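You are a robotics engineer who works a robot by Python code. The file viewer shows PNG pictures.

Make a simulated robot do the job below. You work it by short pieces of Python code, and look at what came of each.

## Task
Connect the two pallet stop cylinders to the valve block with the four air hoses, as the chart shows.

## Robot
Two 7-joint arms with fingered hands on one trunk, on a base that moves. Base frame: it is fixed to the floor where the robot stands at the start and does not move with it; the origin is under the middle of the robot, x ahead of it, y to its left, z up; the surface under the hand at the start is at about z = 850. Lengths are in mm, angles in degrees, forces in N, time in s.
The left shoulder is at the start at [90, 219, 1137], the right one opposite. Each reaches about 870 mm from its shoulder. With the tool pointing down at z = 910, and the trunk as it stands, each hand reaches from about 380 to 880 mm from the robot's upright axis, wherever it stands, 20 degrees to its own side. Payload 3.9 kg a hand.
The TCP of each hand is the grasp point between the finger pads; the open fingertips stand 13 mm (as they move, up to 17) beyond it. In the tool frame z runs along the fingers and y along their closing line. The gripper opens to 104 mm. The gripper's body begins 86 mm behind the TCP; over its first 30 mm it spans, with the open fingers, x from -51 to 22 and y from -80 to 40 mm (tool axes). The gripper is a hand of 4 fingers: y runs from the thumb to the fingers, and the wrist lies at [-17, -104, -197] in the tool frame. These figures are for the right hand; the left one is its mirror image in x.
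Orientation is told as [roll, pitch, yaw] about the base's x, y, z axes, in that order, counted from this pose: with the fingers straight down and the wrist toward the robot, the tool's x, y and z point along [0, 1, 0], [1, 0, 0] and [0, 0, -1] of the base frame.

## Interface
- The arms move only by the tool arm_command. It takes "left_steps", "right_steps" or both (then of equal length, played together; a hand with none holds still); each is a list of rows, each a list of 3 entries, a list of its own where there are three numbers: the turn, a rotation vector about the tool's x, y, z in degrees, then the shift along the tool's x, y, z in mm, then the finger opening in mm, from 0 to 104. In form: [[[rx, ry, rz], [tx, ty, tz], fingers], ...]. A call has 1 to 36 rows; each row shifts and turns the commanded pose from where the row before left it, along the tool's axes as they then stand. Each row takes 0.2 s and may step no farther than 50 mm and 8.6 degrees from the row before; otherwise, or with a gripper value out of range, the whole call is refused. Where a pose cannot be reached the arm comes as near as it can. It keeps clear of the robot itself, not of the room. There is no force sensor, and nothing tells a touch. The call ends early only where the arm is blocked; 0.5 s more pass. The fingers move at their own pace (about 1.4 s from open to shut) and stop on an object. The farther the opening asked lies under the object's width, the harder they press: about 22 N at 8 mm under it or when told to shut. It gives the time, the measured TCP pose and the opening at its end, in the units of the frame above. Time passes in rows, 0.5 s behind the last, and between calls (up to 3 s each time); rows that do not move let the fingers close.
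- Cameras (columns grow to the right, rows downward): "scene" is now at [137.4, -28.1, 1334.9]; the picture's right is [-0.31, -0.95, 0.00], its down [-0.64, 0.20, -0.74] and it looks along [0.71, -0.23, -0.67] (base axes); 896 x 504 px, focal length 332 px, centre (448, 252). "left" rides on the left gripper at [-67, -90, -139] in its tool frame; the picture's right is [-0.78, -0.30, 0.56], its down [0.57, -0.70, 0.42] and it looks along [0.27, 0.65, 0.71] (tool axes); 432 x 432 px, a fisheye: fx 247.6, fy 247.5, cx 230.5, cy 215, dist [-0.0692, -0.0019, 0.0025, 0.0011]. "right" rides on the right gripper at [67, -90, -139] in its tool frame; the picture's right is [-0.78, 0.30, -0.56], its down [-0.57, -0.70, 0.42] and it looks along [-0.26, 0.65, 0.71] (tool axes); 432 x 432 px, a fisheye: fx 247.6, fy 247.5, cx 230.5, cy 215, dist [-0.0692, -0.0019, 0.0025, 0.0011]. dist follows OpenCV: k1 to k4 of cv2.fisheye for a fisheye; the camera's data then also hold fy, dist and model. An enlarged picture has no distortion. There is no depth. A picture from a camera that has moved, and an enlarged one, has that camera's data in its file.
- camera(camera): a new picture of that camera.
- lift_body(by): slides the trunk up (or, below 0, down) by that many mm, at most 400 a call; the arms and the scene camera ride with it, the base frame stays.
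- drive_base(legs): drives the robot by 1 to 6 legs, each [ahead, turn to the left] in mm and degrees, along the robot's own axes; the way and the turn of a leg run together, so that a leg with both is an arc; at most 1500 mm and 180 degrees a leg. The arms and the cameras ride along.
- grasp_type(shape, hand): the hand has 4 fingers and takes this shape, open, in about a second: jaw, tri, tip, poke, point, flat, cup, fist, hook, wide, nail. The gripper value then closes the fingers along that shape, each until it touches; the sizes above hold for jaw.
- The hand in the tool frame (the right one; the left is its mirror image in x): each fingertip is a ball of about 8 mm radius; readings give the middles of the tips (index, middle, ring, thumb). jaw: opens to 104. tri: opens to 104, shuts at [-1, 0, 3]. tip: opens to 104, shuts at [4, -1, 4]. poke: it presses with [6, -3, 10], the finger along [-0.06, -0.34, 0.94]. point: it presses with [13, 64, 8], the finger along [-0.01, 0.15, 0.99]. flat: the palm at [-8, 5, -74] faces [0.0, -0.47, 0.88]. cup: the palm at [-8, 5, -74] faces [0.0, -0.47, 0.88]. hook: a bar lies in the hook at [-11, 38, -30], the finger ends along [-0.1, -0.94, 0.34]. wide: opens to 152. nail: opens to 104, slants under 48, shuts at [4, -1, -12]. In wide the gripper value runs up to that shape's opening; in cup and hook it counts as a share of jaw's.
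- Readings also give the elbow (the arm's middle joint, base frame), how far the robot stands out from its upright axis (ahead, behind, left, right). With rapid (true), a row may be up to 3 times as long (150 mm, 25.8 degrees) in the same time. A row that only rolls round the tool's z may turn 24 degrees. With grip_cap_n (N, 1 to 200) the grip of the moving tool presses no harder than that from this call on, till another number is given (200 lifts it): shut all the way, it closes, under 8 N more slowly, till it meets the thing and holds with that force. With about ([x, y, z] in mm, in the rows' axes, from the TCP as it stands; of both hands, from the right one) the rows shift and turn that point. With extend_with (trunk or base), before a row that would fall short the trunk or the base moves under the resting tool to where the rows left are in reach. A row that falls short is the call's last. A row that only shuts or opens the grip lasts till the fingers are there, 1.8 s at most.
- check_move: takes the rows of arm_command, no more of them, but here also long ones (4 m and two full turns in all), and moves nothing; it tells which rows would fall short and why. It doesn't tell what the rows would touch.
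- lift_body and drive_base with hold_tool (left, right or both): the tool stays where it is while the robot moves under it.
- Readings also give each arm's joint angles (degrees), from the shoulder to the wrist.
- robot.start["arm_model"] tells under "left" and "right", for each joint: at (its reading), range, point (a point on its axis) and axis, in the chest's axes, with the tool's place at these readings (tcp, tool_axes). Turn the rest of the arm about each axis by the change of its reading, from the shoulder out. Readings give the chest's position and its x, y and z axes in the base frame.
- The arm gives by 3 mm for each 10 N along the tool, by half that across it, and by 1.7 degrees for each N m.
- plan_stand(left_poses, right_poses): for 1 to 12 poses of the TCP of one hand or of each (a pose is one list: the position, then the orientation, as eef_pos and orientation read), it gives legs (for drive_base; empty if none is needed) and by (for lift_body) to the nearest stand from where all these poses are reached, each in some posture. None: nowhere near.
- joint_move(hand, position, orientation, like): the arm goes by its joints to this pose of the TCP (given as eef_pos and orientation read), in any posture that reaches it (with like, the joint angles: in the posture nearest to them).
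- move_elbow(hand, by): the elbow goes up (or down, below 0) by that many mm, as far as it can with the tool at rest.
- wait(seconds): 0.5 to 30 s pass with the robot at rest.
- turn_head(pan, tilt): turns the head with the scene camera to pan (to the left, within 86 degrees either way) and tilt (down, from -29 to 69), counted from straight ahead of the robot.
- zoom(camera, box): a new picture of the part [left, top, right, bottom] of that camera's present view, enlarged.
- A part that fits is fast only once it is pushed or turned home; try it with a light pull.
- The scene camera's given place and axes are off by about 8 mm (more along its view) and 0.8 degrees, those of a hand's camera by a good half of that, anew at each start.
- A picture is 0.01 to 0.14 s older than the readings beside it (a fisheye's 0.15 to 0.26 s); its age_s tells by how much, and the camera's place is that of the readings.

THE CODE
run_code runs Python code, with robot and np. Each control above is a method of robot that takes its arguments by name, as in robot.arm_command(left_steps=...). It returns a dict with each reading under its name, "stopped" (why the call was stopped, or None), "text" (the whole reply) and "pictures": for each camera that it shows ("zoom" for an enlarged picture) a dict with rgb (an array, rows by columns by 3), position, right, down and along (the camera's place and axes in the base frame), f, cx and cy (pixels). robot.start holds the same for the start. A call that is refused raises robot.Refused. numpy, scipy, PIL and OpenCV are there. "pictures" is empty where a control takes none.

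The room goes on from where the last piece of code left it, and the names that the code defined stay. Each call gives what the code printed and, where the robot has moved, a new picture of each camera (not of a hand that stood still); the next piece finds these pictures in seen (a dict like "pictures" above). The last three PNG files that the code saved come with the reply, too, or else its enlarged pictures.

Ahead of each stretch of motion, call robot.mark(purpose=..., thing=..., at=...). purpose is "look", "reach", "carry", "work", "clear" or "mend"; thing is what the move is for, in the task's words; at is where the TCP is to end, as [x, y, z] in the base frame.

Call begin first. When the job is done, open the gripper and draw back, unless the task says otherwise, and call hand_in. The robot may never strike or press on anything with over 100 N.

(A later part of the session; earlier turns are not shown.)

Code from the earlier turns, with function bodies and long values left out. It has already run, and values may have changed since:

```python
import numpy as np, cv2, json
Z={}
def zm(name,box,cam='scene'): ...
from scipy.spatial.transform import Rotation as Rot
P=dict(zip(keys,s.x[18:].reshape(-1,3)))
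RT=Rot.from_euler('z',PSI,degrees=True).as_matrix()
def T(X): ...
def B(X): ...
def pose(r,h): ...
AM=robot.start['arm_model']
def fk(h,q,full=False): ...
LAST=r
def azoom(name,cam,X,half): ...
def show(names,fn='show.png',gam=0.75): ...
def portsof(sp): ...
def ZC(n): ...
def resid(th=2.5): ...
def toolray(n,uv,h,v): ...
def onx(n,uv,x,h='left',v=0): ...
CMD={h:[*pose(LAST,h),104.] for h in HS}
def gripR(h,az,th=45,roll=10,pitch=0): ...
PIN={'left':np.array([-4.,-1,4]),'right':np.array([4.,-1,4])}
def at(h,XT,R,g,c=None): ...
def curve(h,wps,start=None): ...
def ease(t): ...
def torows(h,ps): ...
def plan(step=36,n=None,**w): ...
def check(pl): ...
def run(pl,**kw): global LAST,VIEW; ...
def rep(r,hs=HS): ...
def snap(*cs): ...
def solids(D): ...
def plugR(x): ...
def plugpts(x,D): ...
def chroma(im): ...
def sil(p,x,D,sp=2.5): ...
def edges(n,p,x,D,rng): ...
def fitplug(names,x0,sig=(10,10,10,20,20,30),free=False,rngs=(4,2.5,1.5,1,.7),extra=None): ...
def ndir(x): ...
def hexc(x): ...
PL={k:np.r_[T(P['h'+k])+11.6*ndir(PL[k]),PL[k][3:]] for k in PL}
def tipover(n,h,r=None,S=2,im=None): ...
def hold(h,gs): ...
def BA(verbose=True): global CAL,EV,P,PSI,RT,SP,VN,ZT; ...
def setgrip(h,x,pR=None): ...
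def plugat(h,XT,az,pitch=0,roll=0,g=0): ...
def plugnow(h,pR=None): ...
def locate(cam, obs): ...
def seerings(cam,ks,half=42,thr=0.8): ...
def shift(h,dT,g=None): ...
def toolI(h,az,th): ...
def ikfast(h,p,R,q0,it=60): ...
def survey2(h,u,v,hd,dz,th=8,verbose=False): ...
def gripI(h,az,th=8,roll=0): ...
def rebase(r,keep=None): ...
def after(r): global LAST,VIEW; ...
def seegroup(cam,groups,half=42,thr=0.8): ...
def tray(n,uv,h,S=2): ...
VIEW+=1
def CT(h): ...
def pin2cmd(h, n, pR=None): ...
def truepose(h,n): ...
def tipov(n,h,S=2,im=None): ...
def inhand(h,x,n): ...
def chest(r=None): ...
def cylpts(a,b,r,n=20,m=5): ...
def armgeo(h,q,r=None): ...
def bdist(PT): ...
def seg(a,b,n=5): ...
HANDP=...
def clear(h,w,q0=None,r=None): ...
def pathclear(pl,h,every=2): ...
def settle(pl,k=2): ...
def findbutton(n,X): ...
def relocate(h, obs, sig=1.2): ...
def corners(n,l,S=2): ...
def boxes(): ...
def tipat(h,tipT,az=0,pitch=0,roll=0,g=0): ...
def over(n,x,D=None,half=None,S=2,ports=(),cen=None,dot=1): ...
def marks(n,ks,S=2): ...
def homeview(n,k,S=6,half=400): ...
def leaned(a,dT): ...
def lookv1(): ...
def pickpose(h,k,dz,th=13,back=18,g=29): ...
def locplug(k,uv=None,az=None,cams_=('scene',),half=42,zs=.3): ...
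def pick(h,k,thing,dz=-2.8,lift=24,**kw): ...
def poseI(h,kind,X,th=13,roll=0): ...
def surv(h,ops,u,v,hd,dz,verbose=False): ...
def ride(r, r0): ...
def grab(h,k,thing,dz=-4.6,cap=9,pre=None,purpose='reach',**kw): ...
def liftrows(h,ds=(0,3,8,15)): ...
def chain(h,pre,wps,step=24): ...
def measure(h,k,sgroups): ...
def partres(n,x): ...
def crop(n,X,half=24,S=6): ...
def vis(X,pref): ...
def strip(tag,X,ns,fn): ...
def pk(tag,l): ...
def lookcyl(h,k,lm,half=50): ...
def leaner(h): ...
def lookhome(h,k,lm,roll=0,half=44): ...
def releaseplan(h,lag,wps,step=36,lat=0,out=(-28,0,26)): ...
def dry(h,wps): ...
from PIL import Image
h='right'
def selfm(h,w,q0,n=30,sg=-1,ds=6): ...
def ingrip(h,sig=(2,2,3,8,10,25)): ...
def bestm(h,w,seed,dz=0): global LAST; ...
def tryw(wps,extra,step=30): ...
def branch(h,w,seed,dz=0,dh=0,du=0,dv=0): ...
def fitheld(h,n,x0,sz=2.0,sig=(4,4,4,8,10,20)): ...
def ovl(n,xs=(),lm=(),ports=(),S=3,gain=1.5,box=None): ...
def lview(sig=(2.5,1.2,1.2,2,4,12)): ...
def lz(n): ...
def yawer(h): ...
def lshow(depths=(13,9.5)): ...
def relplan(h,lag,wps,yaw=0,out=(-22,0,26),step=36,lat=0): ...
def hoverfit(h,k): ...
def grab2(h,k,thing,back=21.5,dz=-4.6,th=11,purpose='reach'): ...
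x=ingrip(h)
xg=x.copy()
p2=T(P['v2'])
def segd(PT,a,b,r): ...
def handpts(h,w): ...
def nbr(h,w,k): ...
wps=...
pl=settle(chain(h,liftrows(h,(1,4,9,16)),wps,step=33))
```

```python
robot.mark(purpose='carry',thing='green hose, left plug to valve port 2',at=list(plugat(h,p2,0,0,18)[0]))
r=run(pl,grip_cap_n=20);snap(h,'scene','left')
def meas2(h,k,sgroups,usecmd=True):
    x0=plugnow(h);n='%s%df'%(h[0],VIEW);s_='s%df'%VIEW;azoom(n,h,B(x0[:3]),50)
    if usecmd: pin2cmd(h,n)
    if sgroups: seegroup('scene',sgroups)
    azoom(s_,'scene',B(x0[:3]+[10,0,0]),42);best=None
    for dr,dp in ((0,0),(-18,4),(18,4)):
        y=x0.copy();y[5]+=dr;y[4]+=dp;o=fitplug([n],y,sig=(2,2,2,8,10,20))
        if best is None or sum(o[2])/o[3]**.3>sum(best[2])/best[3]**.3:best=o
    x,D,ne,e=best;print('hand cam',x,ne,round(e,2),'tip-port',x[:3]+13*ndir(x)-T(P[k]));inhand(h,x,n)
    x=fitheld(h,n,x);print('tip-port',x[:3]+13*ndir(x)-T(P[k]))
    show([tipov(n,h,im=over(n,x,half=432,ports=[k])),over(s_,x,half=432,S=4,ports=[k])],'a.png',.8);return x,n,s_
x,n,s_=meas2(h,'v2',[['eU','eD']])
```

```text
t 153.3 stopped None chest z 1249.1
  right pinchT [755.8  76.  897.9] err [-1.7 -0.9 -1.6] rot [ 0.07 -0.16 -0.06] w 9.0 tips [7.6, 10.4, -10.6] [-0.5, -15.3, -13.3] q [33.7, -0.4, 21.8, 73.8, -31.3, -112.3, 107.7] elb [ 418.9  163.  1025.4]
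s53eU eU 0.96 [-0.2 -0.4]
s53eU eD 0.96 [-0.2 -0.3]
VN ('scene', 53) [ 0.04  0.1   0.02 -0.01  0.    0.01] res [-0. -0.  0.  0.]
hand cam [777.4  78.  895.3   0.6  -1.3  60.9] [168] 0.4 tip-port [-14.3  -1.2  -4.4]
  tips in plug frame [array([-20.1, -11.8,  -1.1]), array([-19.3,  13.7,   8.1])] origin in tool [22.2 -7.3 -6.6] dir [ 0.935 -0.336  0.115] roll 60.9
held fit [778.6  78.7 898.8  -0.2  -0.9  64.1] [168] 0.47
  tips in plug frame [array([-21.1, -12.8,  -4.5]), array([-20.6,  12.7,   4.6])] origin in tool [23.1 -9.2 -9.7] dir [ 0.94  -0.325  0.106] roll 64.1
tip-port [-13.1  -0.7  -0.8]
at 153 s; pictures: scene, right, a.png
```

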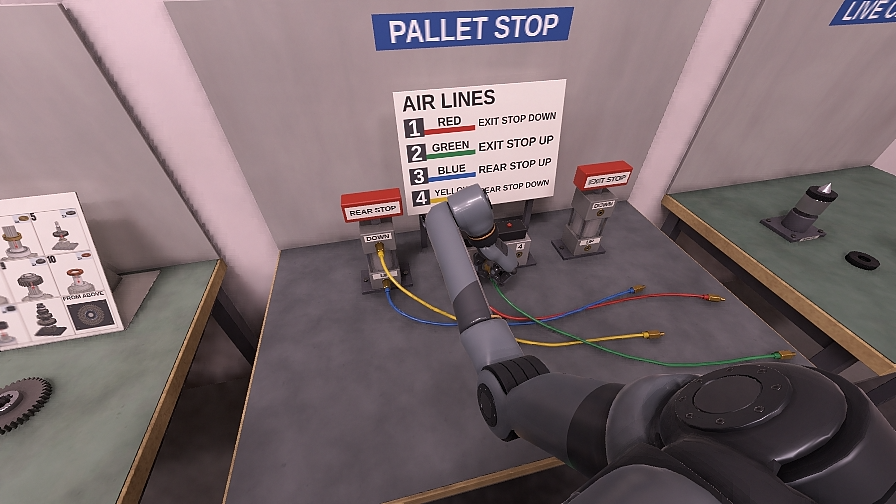

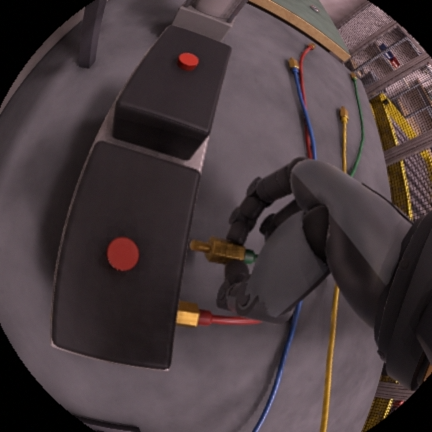

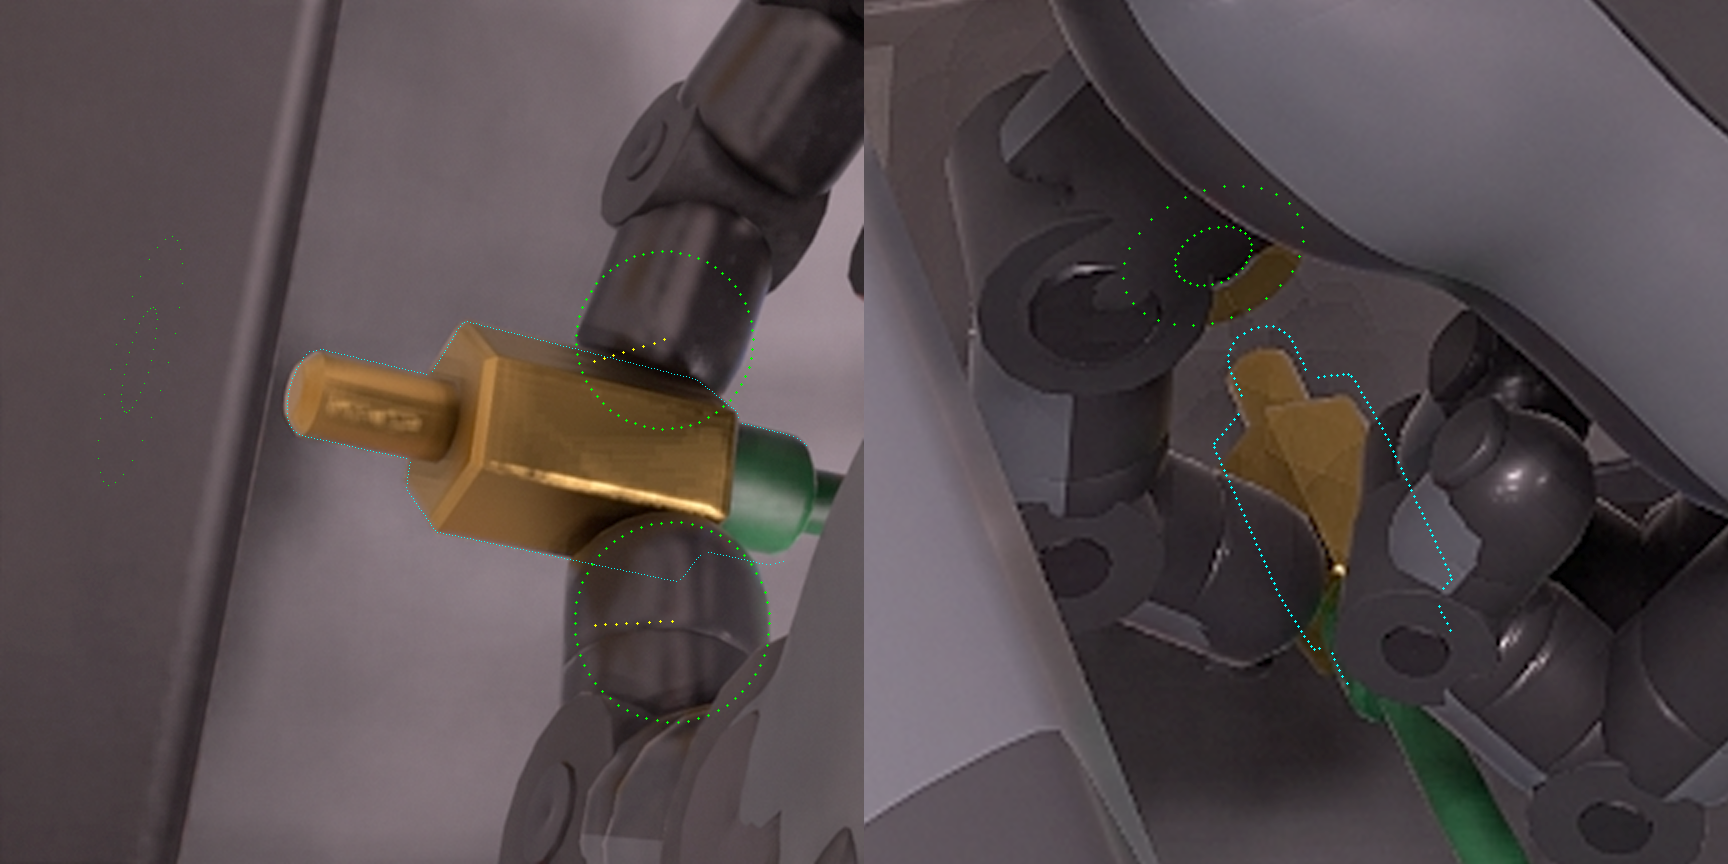

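```python
err=T(pose(LAST,h)[0]-CMD[h][0]);x0=x.copy();x0[:3]+=err*.7
xs,_,ne,e=fitplug([s_],x0,sig=(1,1,1,2,2,10),rngs=(2,1.5,1,.7));print(xs,ne,e,'tip-port',xs[:3]+13*ndir(xs)-p2,'vs cmd',xs[:3]-x[:3])
m='r%dv1'%VIEW;azoom(m,h,P['v1']+B([-20,0,0]),45)
xv,_,ne,e=fitplug([m],np.r_[T(P['v1']),0,0,0],sig=(2,2,.01,2,2,30));print('v1 plug seen from the hand',xv[:3]-T(P['v1']),xv[3:],ne,e)
show([over(s_,xs,half=432,S=4,ports=['v2']),over(m,xv,half=432)],'a.png',.8)
```

```text
[777.2  78.9 897.4   0.8  -0.2  63.3] [44] 0.3728774246537491 tip-port [-14.5  -0.2  -2.1] vs cmd [-1.4  0.2 -1.5]
v1 plug seen from the hand [-0.5 -0.4 -0. ] [-2.1  7.1 -6. ] [96] 0.4870579211682899
at 153 s; pictures: a.png
```

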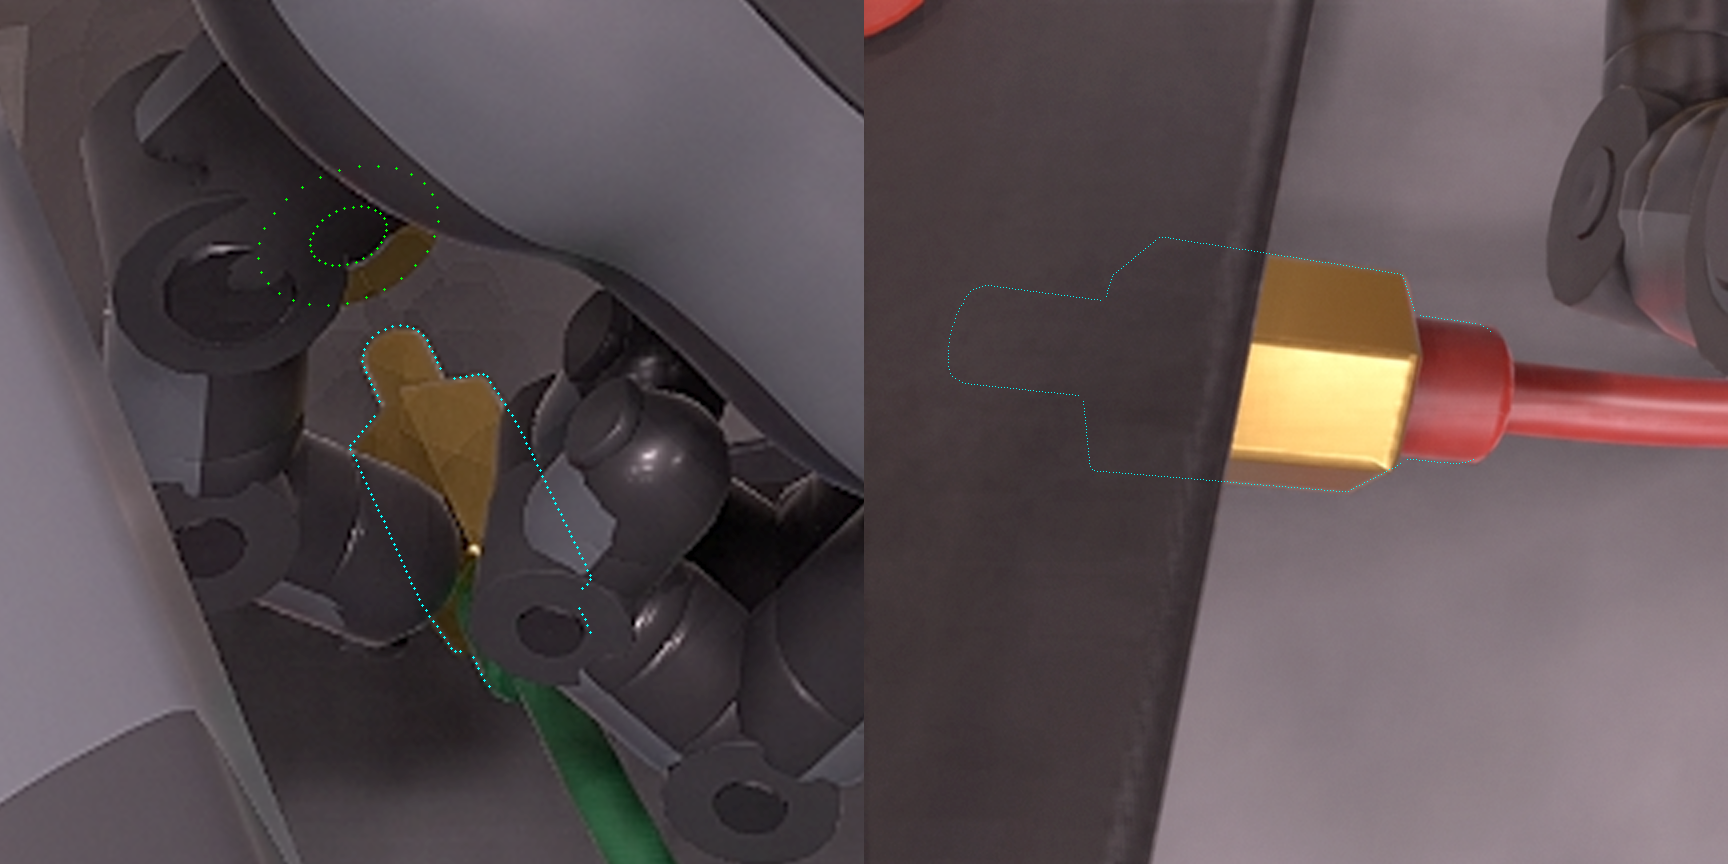

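```python
xs[2]-=.2;setgrip(h,xs)
ws=[tipat(h,p2+d,1,0,0) for d in ([-12,0,-.6],[-8,0,.4],[-4,0,.6],[-1,0,.5],[2,0,.4],[4.5,.1,.3],[6.5,.2,.3])]
pl=settle({h:ws});check(pl)
robot.mark(purpose='work',thing='push the green plug into valve port 2',at=list(plugat(h,p2,0,0,0)[0]))
r=run(pl,grip_cap_n=20);snap(h,'scene')
def look2(h,k,depths=(13,)):
    p=T(P[k]);x0=plugnow(h);n='%s%df'%(h[0],VIEW);s_='s%df'%VIEW;azoom(n,h,B(p+[-22,0,0]),50);azoom(s_,'scene',B(p+[-10,0,0]),42)
    return n,s_
n,s_=look2(h,'v2');x0=plugnow(h);x0[:3]+=.7*T(pose(LAST,h)[0]-CMD[h][0])
xs2,_,ne,e=fitplug([s_,n],x0,sig=(2,1,1,2,3,10),rngs=(2,1.5,1,.7));print(xs2,ne,e,'tip-port',xs2[:3]+13*ndir(xs2)-p2);inhand(h,xs2,n)
show([tipov(n,h,im=over(n,xs2,half=432)),over(s_,xs2,half=432,S=4,ports=['v2'])],'a.png',.8)
```

```text
every row is in reach
right fingertips at the last pose, as now bent (base frame): [[776.0, -85.0, 896.0], [759.0, -75.0, 945.0], [743.0, -65.0, 951.0], [781.0, -60.0, 906.0]]
t 155.4 stopped None chest z 1249.2
  right pinchT [775.7  78.2 900.6] err [-2.8  1.  -1.4] rot [ 0.07  0.   -0.38] w 8.5 tips [7.6, 10.4, -10.6] [0.0, -14.4, -14.0] q [37.4, 1.7, 22.5, 67.8, -30.1, -110.8, 109.0] elb [ 439.1  160.7 1034.6]
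[799.1  79.3 899.8   0.7   0.   61.2] [16, 22] 0.7224318886580497 tip-port [7.4 0.1 0.4]
  tips in plug frame [array([-22.7, -11.3,  -4.5]), array([-21.5,  13. ,   5.1])] origin in tool [ 24.8  -8.8 -10.1] dir [ 0.933 -0.348  0.096] roll 61.2
at 155 s; pictures: scene, right, a.png
```

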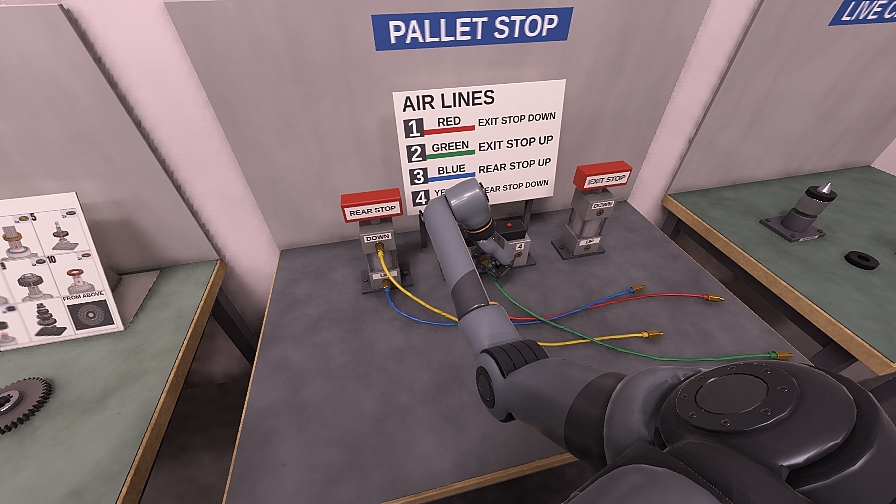

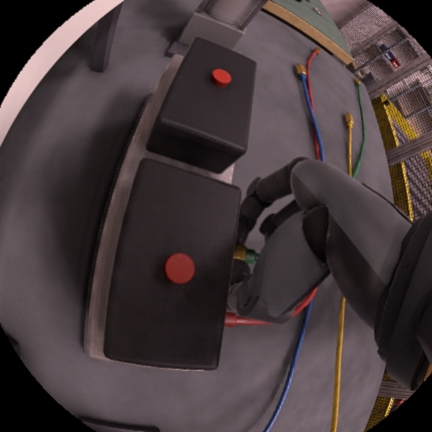

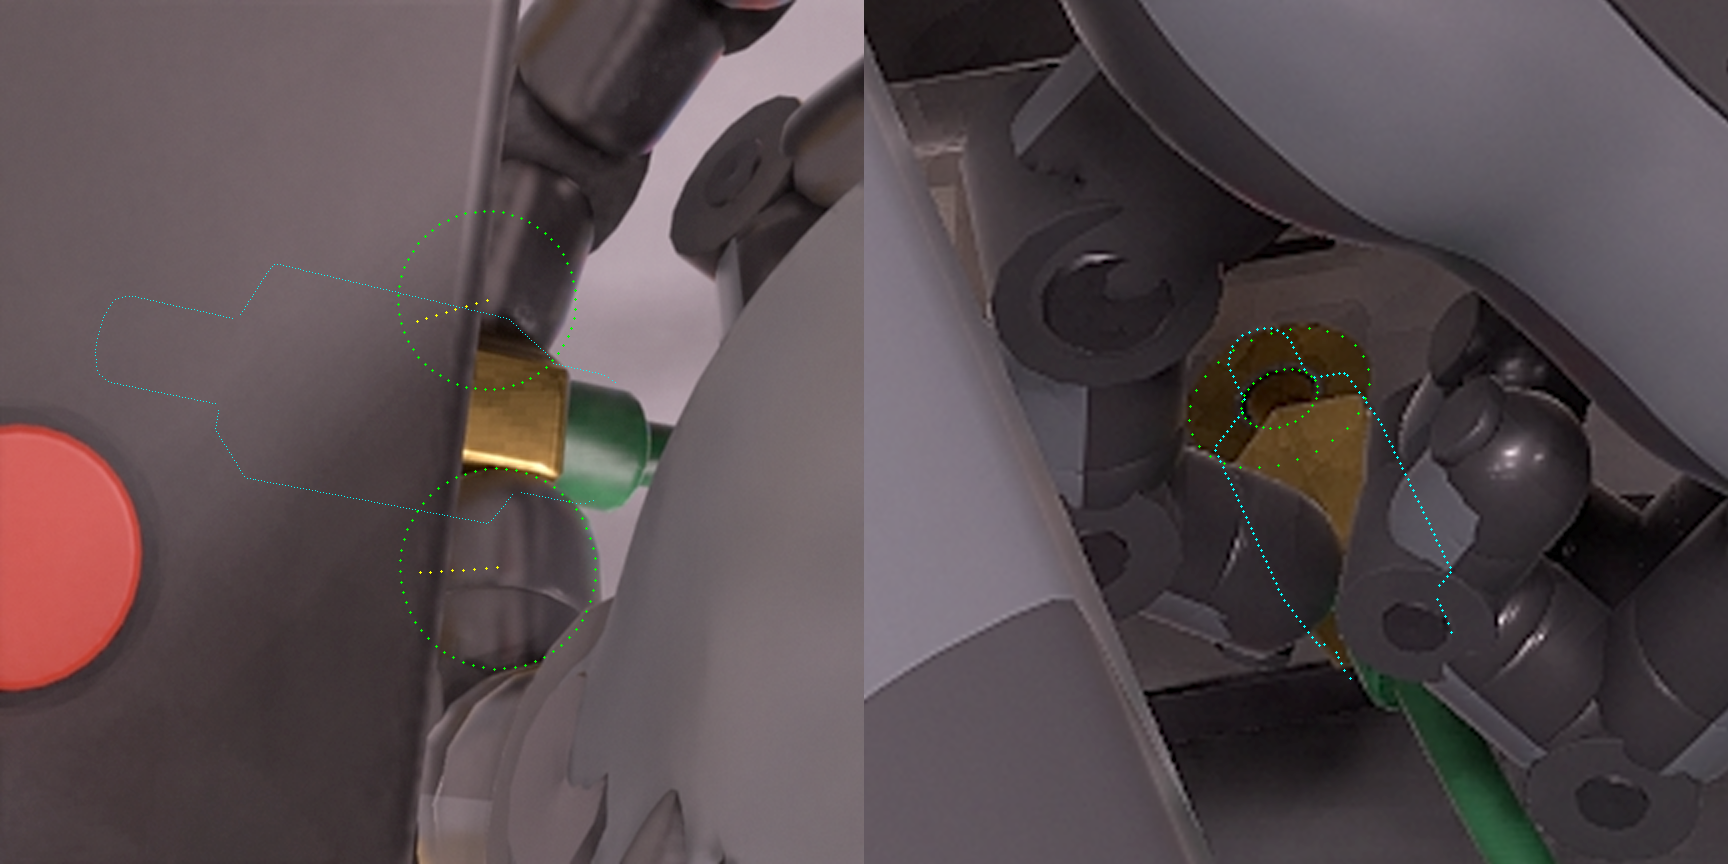

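```python
yw=yawer(h)
ws=[yw(a,[d,l,0]) for a,d,l in ((1,2.5,0),(2,5,.2),(3,7.5,.4),(4,10,.6),(4,12.5,.7))]
pl=settle({h:ws});check(pl);print(clear(h,ws[-1])[2:])
r=run(pl,grip_cap_n=22);snap(h,'scene');n,s_=look2(h,'v2')
xh=np.r_[p2,0,0,61]
show([tipov(n,h,im=over(n,xh,half=432)),over(s_,xh,half=432,S=4,ports=['v2'])],'a.png',.8)
```

```text
every row is in reach
right fingertips at the last pose, as now bent (base frame): [[789.0, -87.0, 896.0], [771.0, -78.0, 944.0], [754.0, -69.0, 950.0], [792.0, -63.0, 905.0]]
('arm', (32.8, 'rhead'), 'cam', (27.7, 'chart1050'), 'hand', (-5.6, 'valve'))
t 157.0 stopped None chest z 1250.0
  right pinchT [783.1  75.6 898.7] err [-8.  -2.2 -3.3] rot [ 0.32 -0.02 -0.97] w 7.5 tips [7.6, 10.4, -10.6] [-2.5, -13.1, -14.4] q [37.3, 2.3, 21.9, 67.3, -29.2, -108.3, 106.8] elb [ 438.2  157.1 1035.1]
at 157 s; pictures: scene, right, a.png
```

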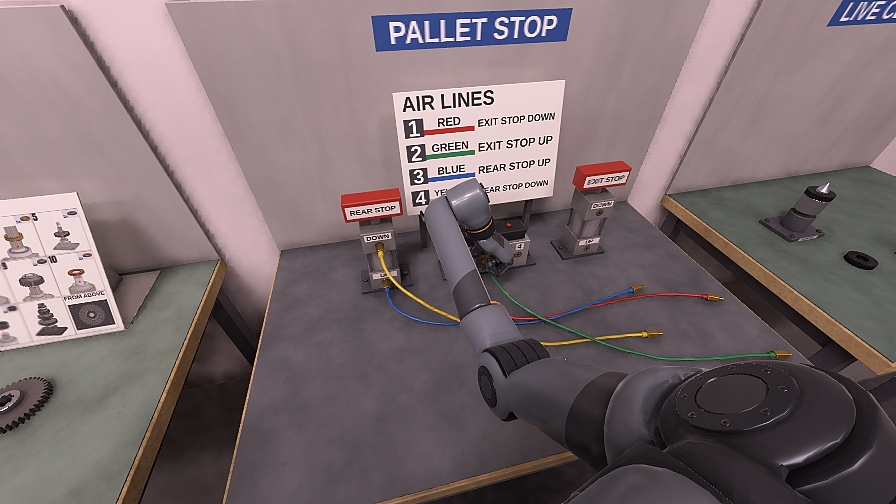

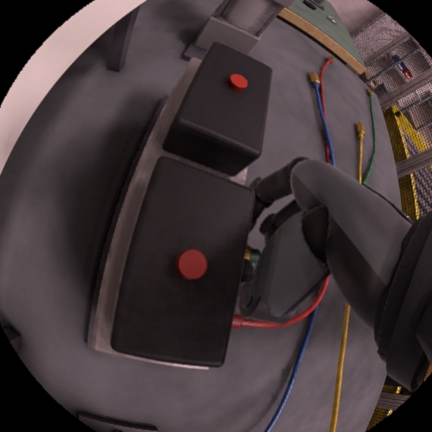

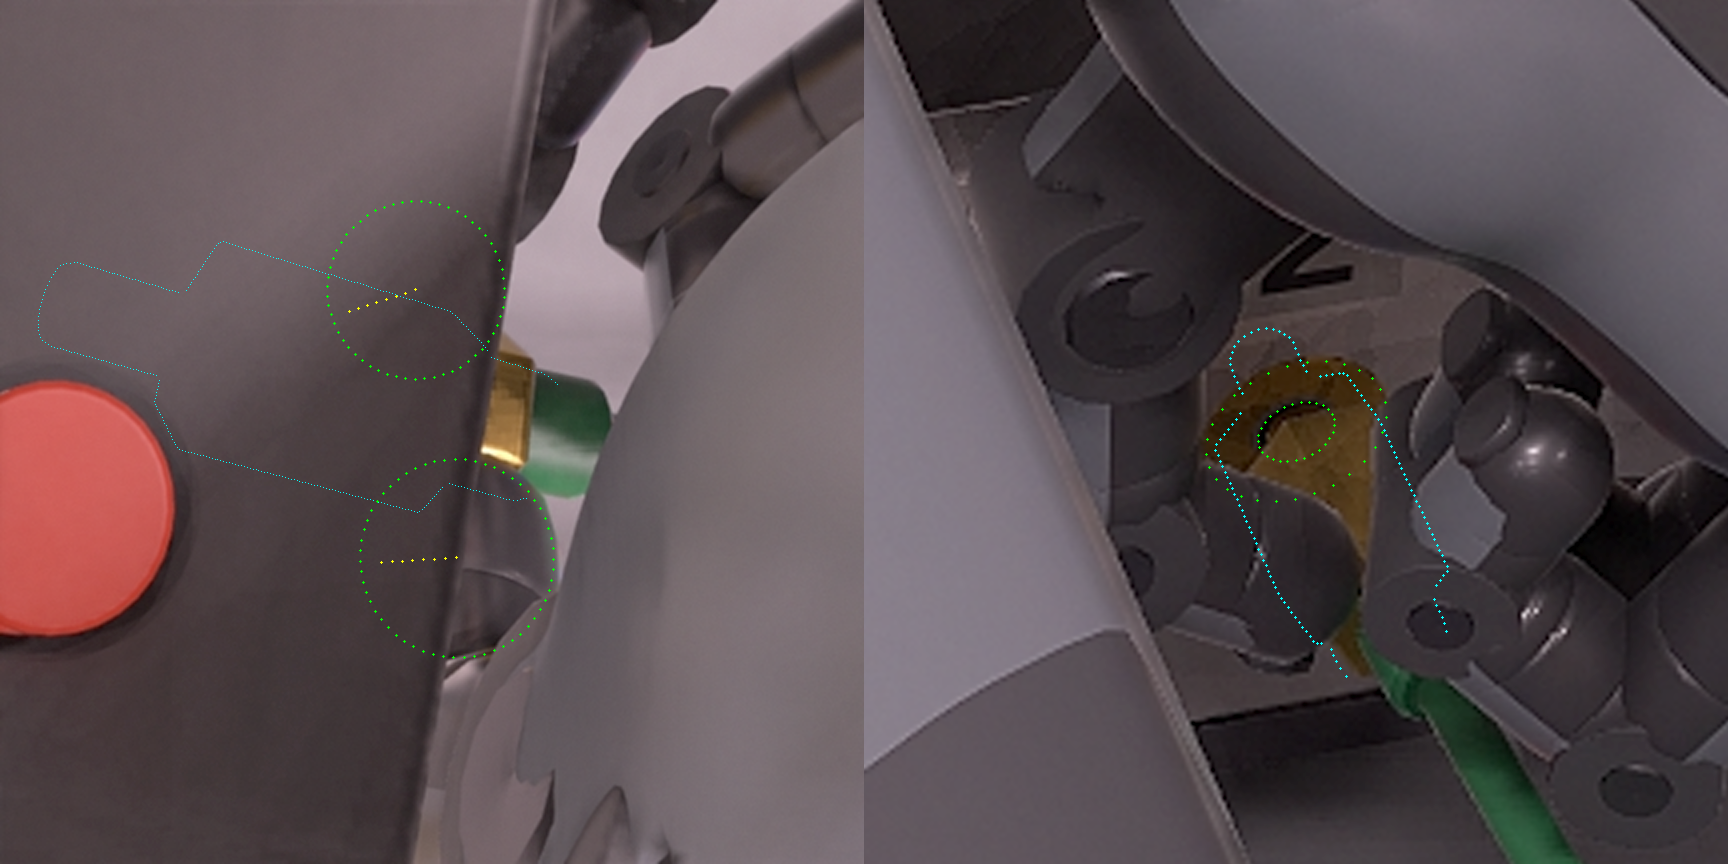

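```python
yw=yawer(h)
ws=[yw(a,d) for a,d in ((0.5,[0,1.3,1.3]),(1,[.4,2.6,2.4]),(1.5,[1,3,2.6]))]
pl=settle({h:ws});r=run(pl,grip_cap_n=22);snap(h,'scene');n,s_=look2(h,'v2')
show([tipov(n,h,im=over(n,xh,half=432)),over(s_,xh,half=432,S=4,ports=['v2'])],'a.png',.8)
```

```text
t 158.1 stopped None chest z 1250.0
  right pinchT [785.5  77.9 901.2] err [-6.6 -2.9 -3.4] rot [ 0.27 -0.04 -1.12] w 7.6 tips [7.8, 10.8, -11.5] [-2.5, -13.1, -14.4] q [36.9, 2.1, 21.5, 68.2, -29.3, -107.7, 105.9] elb [ 434.6  159.8 1037. ]
at 158 s; pictures: scene, a.png
```

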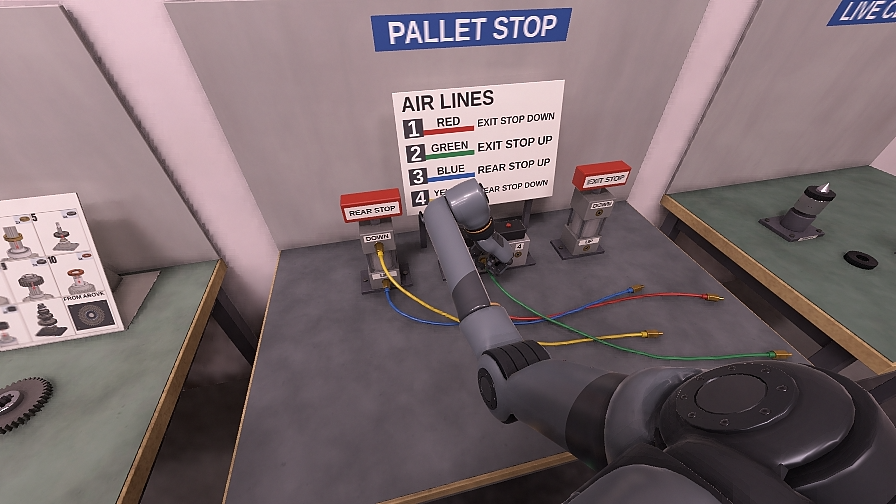

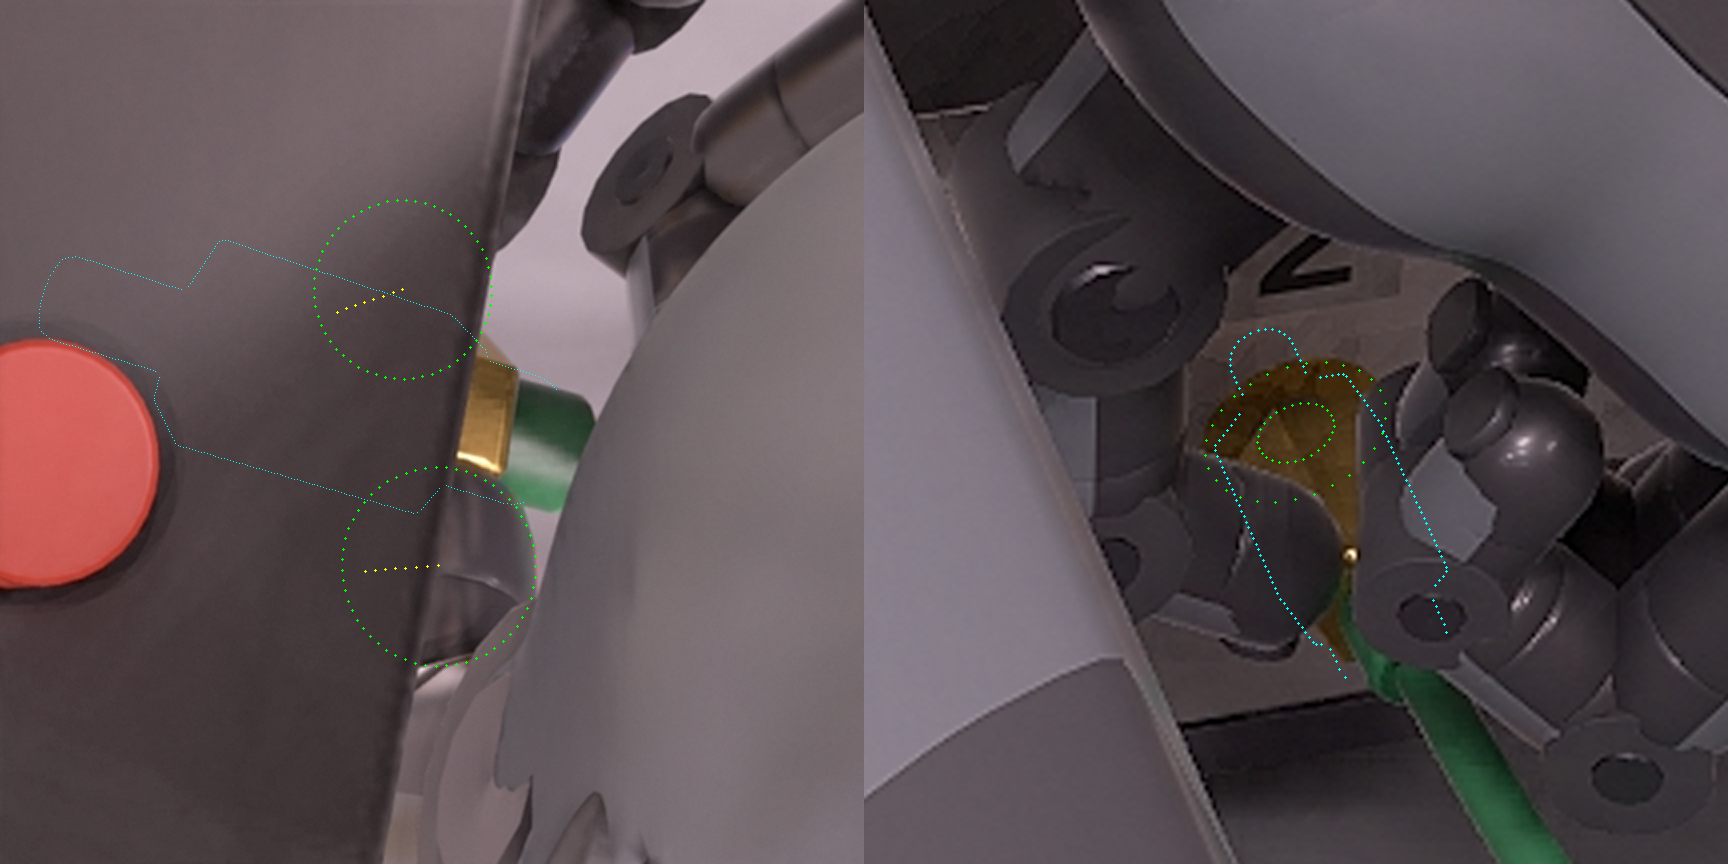

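```python
def pinchT(h,w=None):
    w=w or CMD[h];return T(w[0]+w[1]@PIN[h])
def collarpush(h,k,lag,lat=(2,2.2),sag=1.5,yaw=0,push=13,back=33.8):
    p=T(P[k]);c=pinchT(h);tgt=p+[-back,0,sag];d=tgt-c;yw=yawer(h);sg=1 if h=='right' else -1;L_=np.array([0,d[1],d[2]])
    ws=[yw(0,[-lag*.45,0,0]+.5*L_),yw(0,[-lag+1.3,0,0]+L_),yw(0,[-lag+1.3,0,0]+L_,22),yw(yaw*.4,[-lag-3,0,0]+L_,22),yw(yaw*.8,[(d[0]-lag-3)/2-1,0,0]+L_,22),yw(yaw,d,22),yw(yaw,d,22),yw(yaw,d,0)]
    for s in np.array([.2,.4,.58,.74,.88,1]):
        f=max(0,(s-.25)/.75);ws.append(yw(yaw,d+[push*s,sg*lat[0]*f,lat[1]*f],0))
    return settle({h:ws})
pl=collarpush(h,'v2',6.6,yaw=-3);check(pl);print([pinchT(h,w).round(1) for w in pl[h]])
robot.mark(purpose='work',thing='take the green plug by its collar and press it home in port 2',at=list(pl[h][-1][0]))
r=run(pl,grip_cap_n=20);snap(h,'scene');n,s_=look2(h,'v2')
show([tipov(n,h,im=over(n,xh,half=432)),over(s_,xh,half=432,S=4,ports=['v2'])],'a.png',.8)
```

```text
every row is in reach
right fingertips at the last pose, as now bent (base frame): [[782.0, -83.0, 897.0], [764.0, -73.0, 946.0], [748.0, -63.0, 951.0], [784.0, -59.0, 907.0]]
[array([789.2,  80.1, 902.8]), array([786.8,  79.3, 900.9]), array([786.8,  79.3, 900.9]), array([782.5,  79.3, 900.9]), array([775.7,  79.2, 900.9]), array([770.8,  79.2, 900.9]), array([770.8,  79.2, 900.9]), array([770.8,  79.2, 900.9]), array([773.4,  79.2, 900.9]), array([776. ,  79.6, 901.4]), array([778.4,  80.1, 901.9]), array([780.5,  80.5, 902.4]), array([782.3,  80.9, 902.8]), array([783.8,  81.2, 903.1]), array([783.8,  81.2, 903.1]), array([783.8,  81.2, 903.1])]
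t 163.8 stopped None chest z 1249.2
  right pinchT [777.6  79.8 899.2] err [-6.2 -1.3 -3.9] rot [ 0.33  0.22 -0.85] w 3.6 tips [8.4, 9.9, -10.8] [-2.3, -9.3, -15.0] q [37.1, 1.4, 22.2, 68.2, -30.0, -109.6, 107.5] elb [ 432.2  159.6 1032.8]
at 164 s; pictures: scene, right, a.png
```

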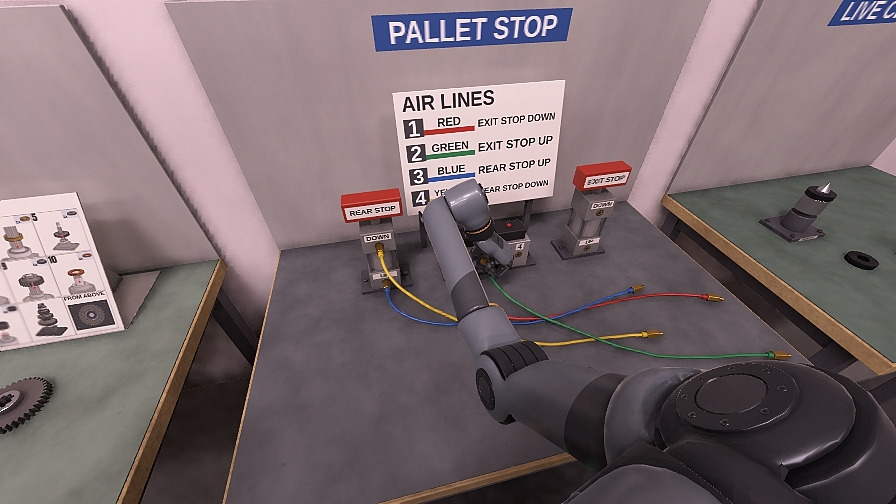

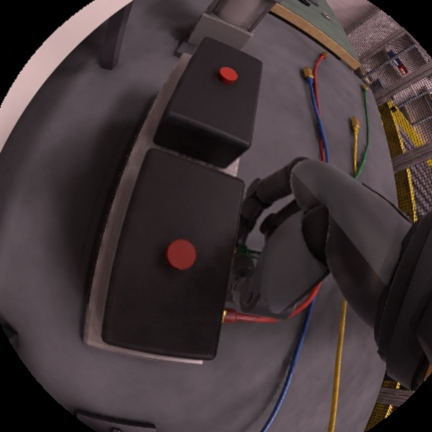

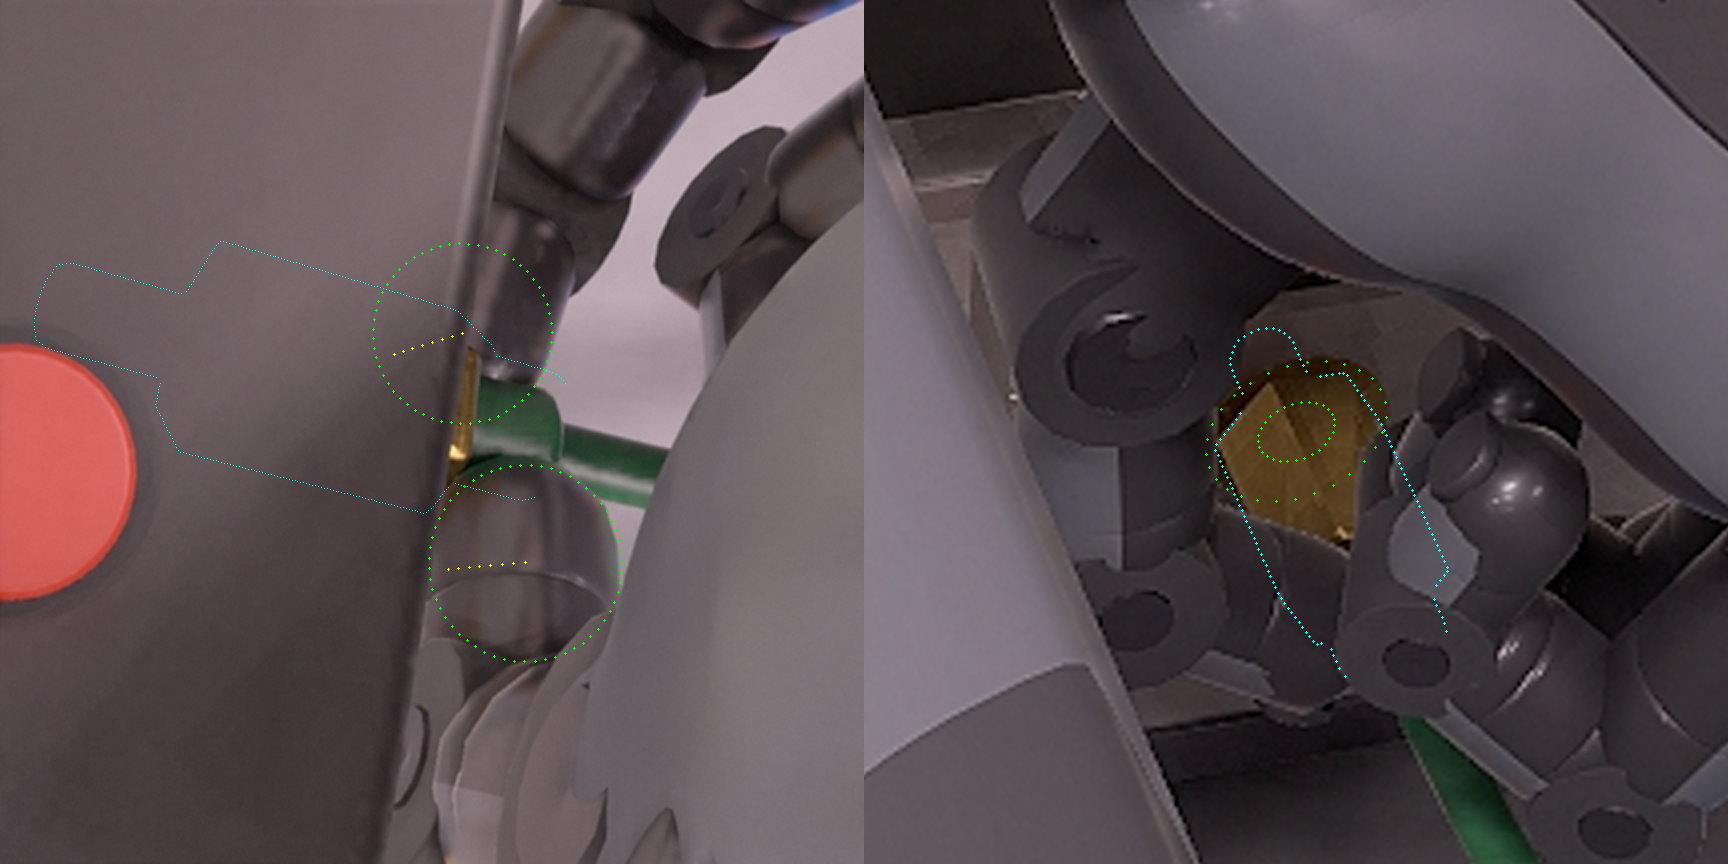

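```python
seegroup('scene',[['eU','eD'],['v4']])
ims=[]
for k,uv in (('blueR',(637,289)),('redR',(713,297)),('yelR',(653,334)),('grnR',(779,355))):
    ims+=locplug(k,uv=np.array(uv,float),az=-90)
Image.fromarray(np.vstack([np.hstack(ims[:2]),np.hstack(ims[2:])])).save('a.png')
zm('hoses',[560,260,820,406]);Image.fromarray(Z['hoses']['rgb']).resize((1344,756),Image.BICUBIC).save('b.png')
```

```text
s57eU eU 0.96 [-0.2 -0.3]
s57eU eD 0.96 [-0.2 -0.3]
s57v4 v4 0.96 [-0.  -0.3]
VN ('scene', 57) [-0.09  0.11 -0.11 -0.01  0.01  0.  ] res [ 0.1 -0.1  0.   0.1 -0.1  0. ]
blueR [ 666.9 -276.9  857.4  -83.5   -0.7   -3.6] [92] 0.36
redR [ 596.1 -432.8  857.4 -112.4   -1.4    0.9] [100] 0.39
yelR [ 543.3 -228.6  857.4  -99.1   -0.2    6.4] [114] 0.48
grnR [ 441.4 -442.1  857.4 -101.9   -2.8    4. ] [94] 0.67
at 164 s; pictures: a.png, b.png
```

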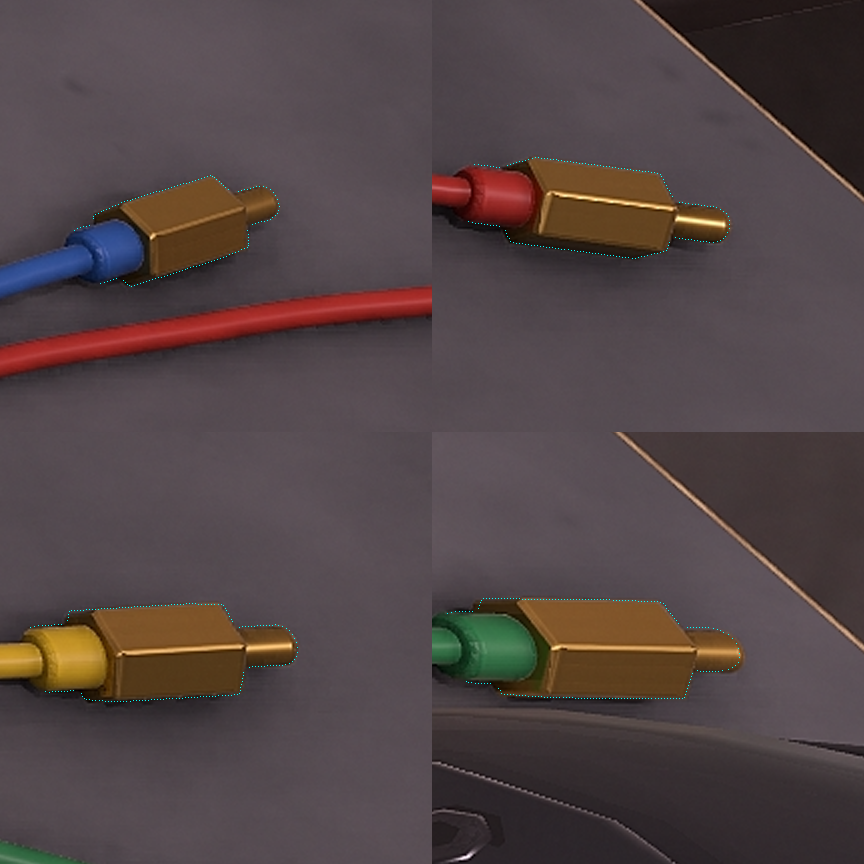

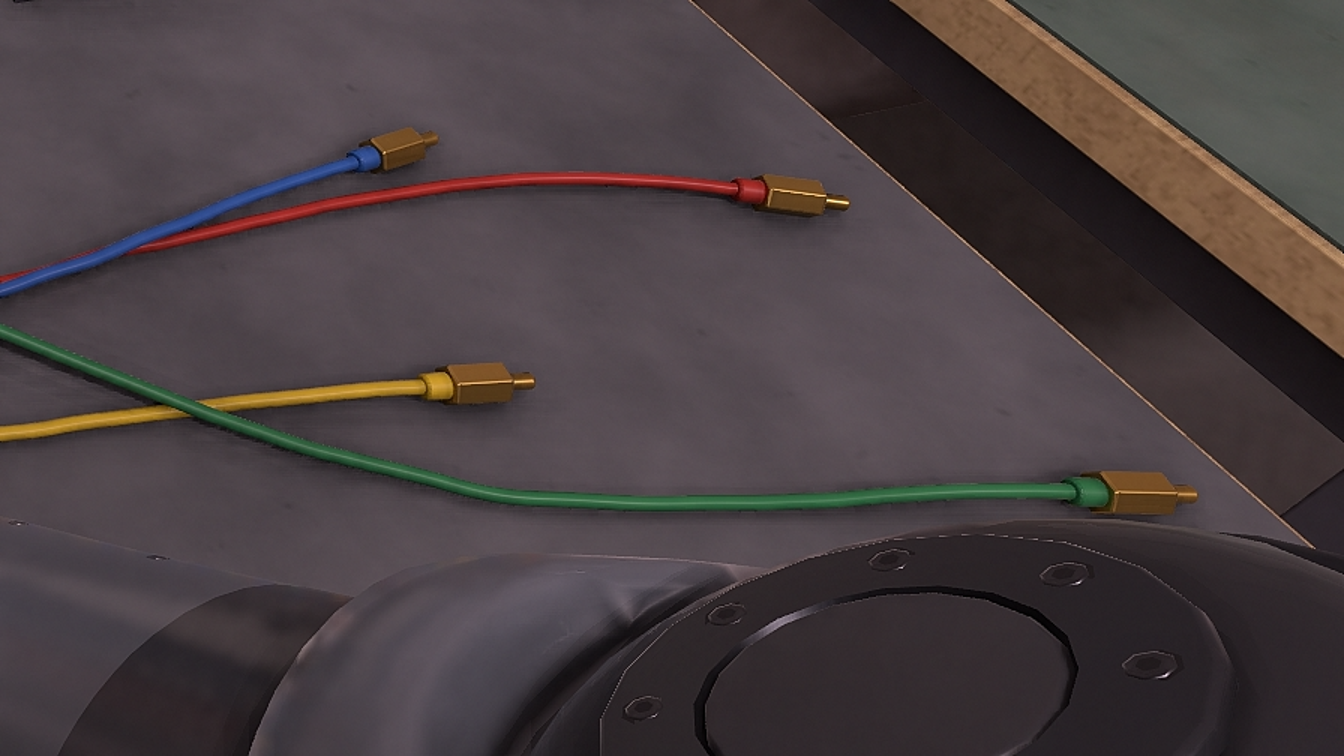

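```python
print(AM['left']['range'],LAST['robot x, y, heading'],T(np.r_[LAST['robot x, y, heading'][:2],0]),T(chest()[0]))
PL0={k:PL[k].copy() for k in PL}
def smarg(h,w,c,Rc,seed,n=9,ds=14):
    lo,hi=np.array(AM[h]['range']).T;p=Rc.T@(w[0]-c);R=Rc.T@w[1]
    q0,e,m,pts=ikfast(h,p,R,seed,it=30)
    if e>1: return -e,q0,-e
    out=[(m.min(),q0)]
    for sg in (1,-1):
        q=q0.copy();pv=None
        for k in range(n):
            a,b,pts,ax=fk(h,q,True);J=np.r_[np.cross(ax,a-pts).T/200,ax.T];nv=np.linalg.svd(J)[2][-1]
            nv=nv*(sg*np.sign(nv[2]) if pv is None else np.sign(nv@pv));pv=nv;q=q+ds*nv
            for i in range(2):
                a,b,pts,ax=fk(h,q,True);e=np.r_[(p-a)/200,Rot.from_matrix(R@b.T).as_rotvec()];J=np.r_[np.cross(ax,a-pts).T/200,ax.T];q=q+np.degrees(np.linalg.pinv(J,1e-3)@e)
            out.append((np.minimum(q-lo,hi-q).min(),q.copy()))
    b=max(out,key=lambda o:o[0]);return b[0],b[1],sum(o[0]>2 for o in out)
def putpose(h,k,d,roll,th=5):
    sg=1 if h=='right' else -1
    R=Rot.from_rotvec(np.radians(roll*sg)*B([1,0,0])).as_matrix()@gripI(h,-20*sg,th,0);return at(h,T(P[k])+[-d,0,0],R,0)
opsL=[(k,pickpose('left',k,10,th=11,back=20),'pick') for k in ('blueR','yelR','grnR','redR')]+[('v3',putpose('left','v3',16,8),'put'),('v4',putpose('left','v4',16,14),'put'),('eU',putpose('left','eU',48,8),'put'),('eD-',putpose('left','eD',48,15),'put'),('eD',putpose('left','eD',16,15),'put')]
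import time;t0=time.time();res=[]
for u in (70,110):
  for v in (-160,-220,-280):
    for hd in (0,-10,-20):
      for dz in (60,125):
        Rb=RT@Rot.from_euler('z',hd,degrees=True).as_matrix();c=B([u,v,1122.7+dz])
        o=[smarg('left',w,c,Rb,[20,50,-70,120,0,-90,110] if kd=='pick' else [70,40,-70,65,75,-100,155],n=5,ds=22) for nm,w,kd in opsL]
        res.append((min(a[0] for a in o),u,v,hd,dz,[round(a[0]) for a in o],[round(a[2]) for a in o]))
res.sort(reverse=True)
for a in res[:14]:print(round(a[0],1),*a[1:])
print(time.time()-t0)
```

```text
[[-66.0, 170.0], [-23.0, 147.0], [-147.0, 147.0], [2.0, 144.0], [-164.0, 164.0], [-115.0, 115.0], [-172.0, 172.0]] [166.0, 270.0, 4.3] [110.8 297.    0. ] [ 111.6  295.8 1249.2]
14.4 70 -220 -10 60 [35, 19, 25, 43, 24, 23, 14, 17, 15] [10, 11, 9, 10, 7, 7, 9, 6, 11]
14.1 110 -280 0 60 [32, 15, 21, 38, 26, 25, 14, 18, 21] [10, 11, 9, 10, 9, 8, 7, 6, 5]
13.9 70 -280 -10 125 [38, 21, 29, 44, 28, 27, 14, 15, 22] [11, 11, 10, 10, 10, 10, 11, 7, 7]
13.2 110 -280 0 125 [38, 22, 27, 45, 26, 25, 14, 13, 22] [10, 11, 10, 10, 10, 10, 11, 6, 7]
12.9 70 -280 -10 60 [31, 13, 21, 36, 28, 27, 14, 17, 22] [11, 11, 10, 10, 9, 9, 6, 6, 5]
10.6 70 -160 -20 125 [38, 25, 28, 50, 15, 15, 13, 11, 17] [10, 11, 9, 10, 10, 11, 11, 3, 7]
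9.8 110 -160 -10 60 [34, 21, 23, 43, 12, 15, 10, 11, 16] [10, 10, 8, 9, 6, 7, 7, 3, 5]
8.6 70 -220 -20 60 [28, 12, 19, 35, 18, 18, 9, 9, 16] [11, 11, 9, 10, 7, 8, 3, 3, 6]
7.9 70 -160 -20 60 [32, 19, 22, 44, 14, 15, 8, 9, 17] [11, 11, 9, 10, 6, 6, 6, 3, 5]
7.4 110 -220 -10 60 [28, 15, 19, 38, 15, 16, 7, 9, 16] [10, 10, 8, 10, 6, 7, 2, 3, 6]
6.9 70 -220 -20 125 [35, 20, 26, 43, 19, 18, 7, 10, 13] [11, 11, 9, 10, 10, 10, 9, 2, 6]
6.7 70 -280 -20 60 [28, 7, 20, 32, 24, 23, 9, 10, 16] [11, 6, 9, 11, 8, 8, 3, 5, 6]
6.1 110 -280 -10 60 [26, 9, 22, 32, 20, 19, 6, 9, 16] [11, 5, 9, 10, 7, 8, 1, 3, 6]
6.0 70 -280 -20 125 [37, 15, 28, 39, 25, 23, 6, 11, 15] [11, 11, 10, 11, 10, 10, 6, 6, 7]
9.569432973861694
at 164 s; pictures: none, as the robot has not moved
```

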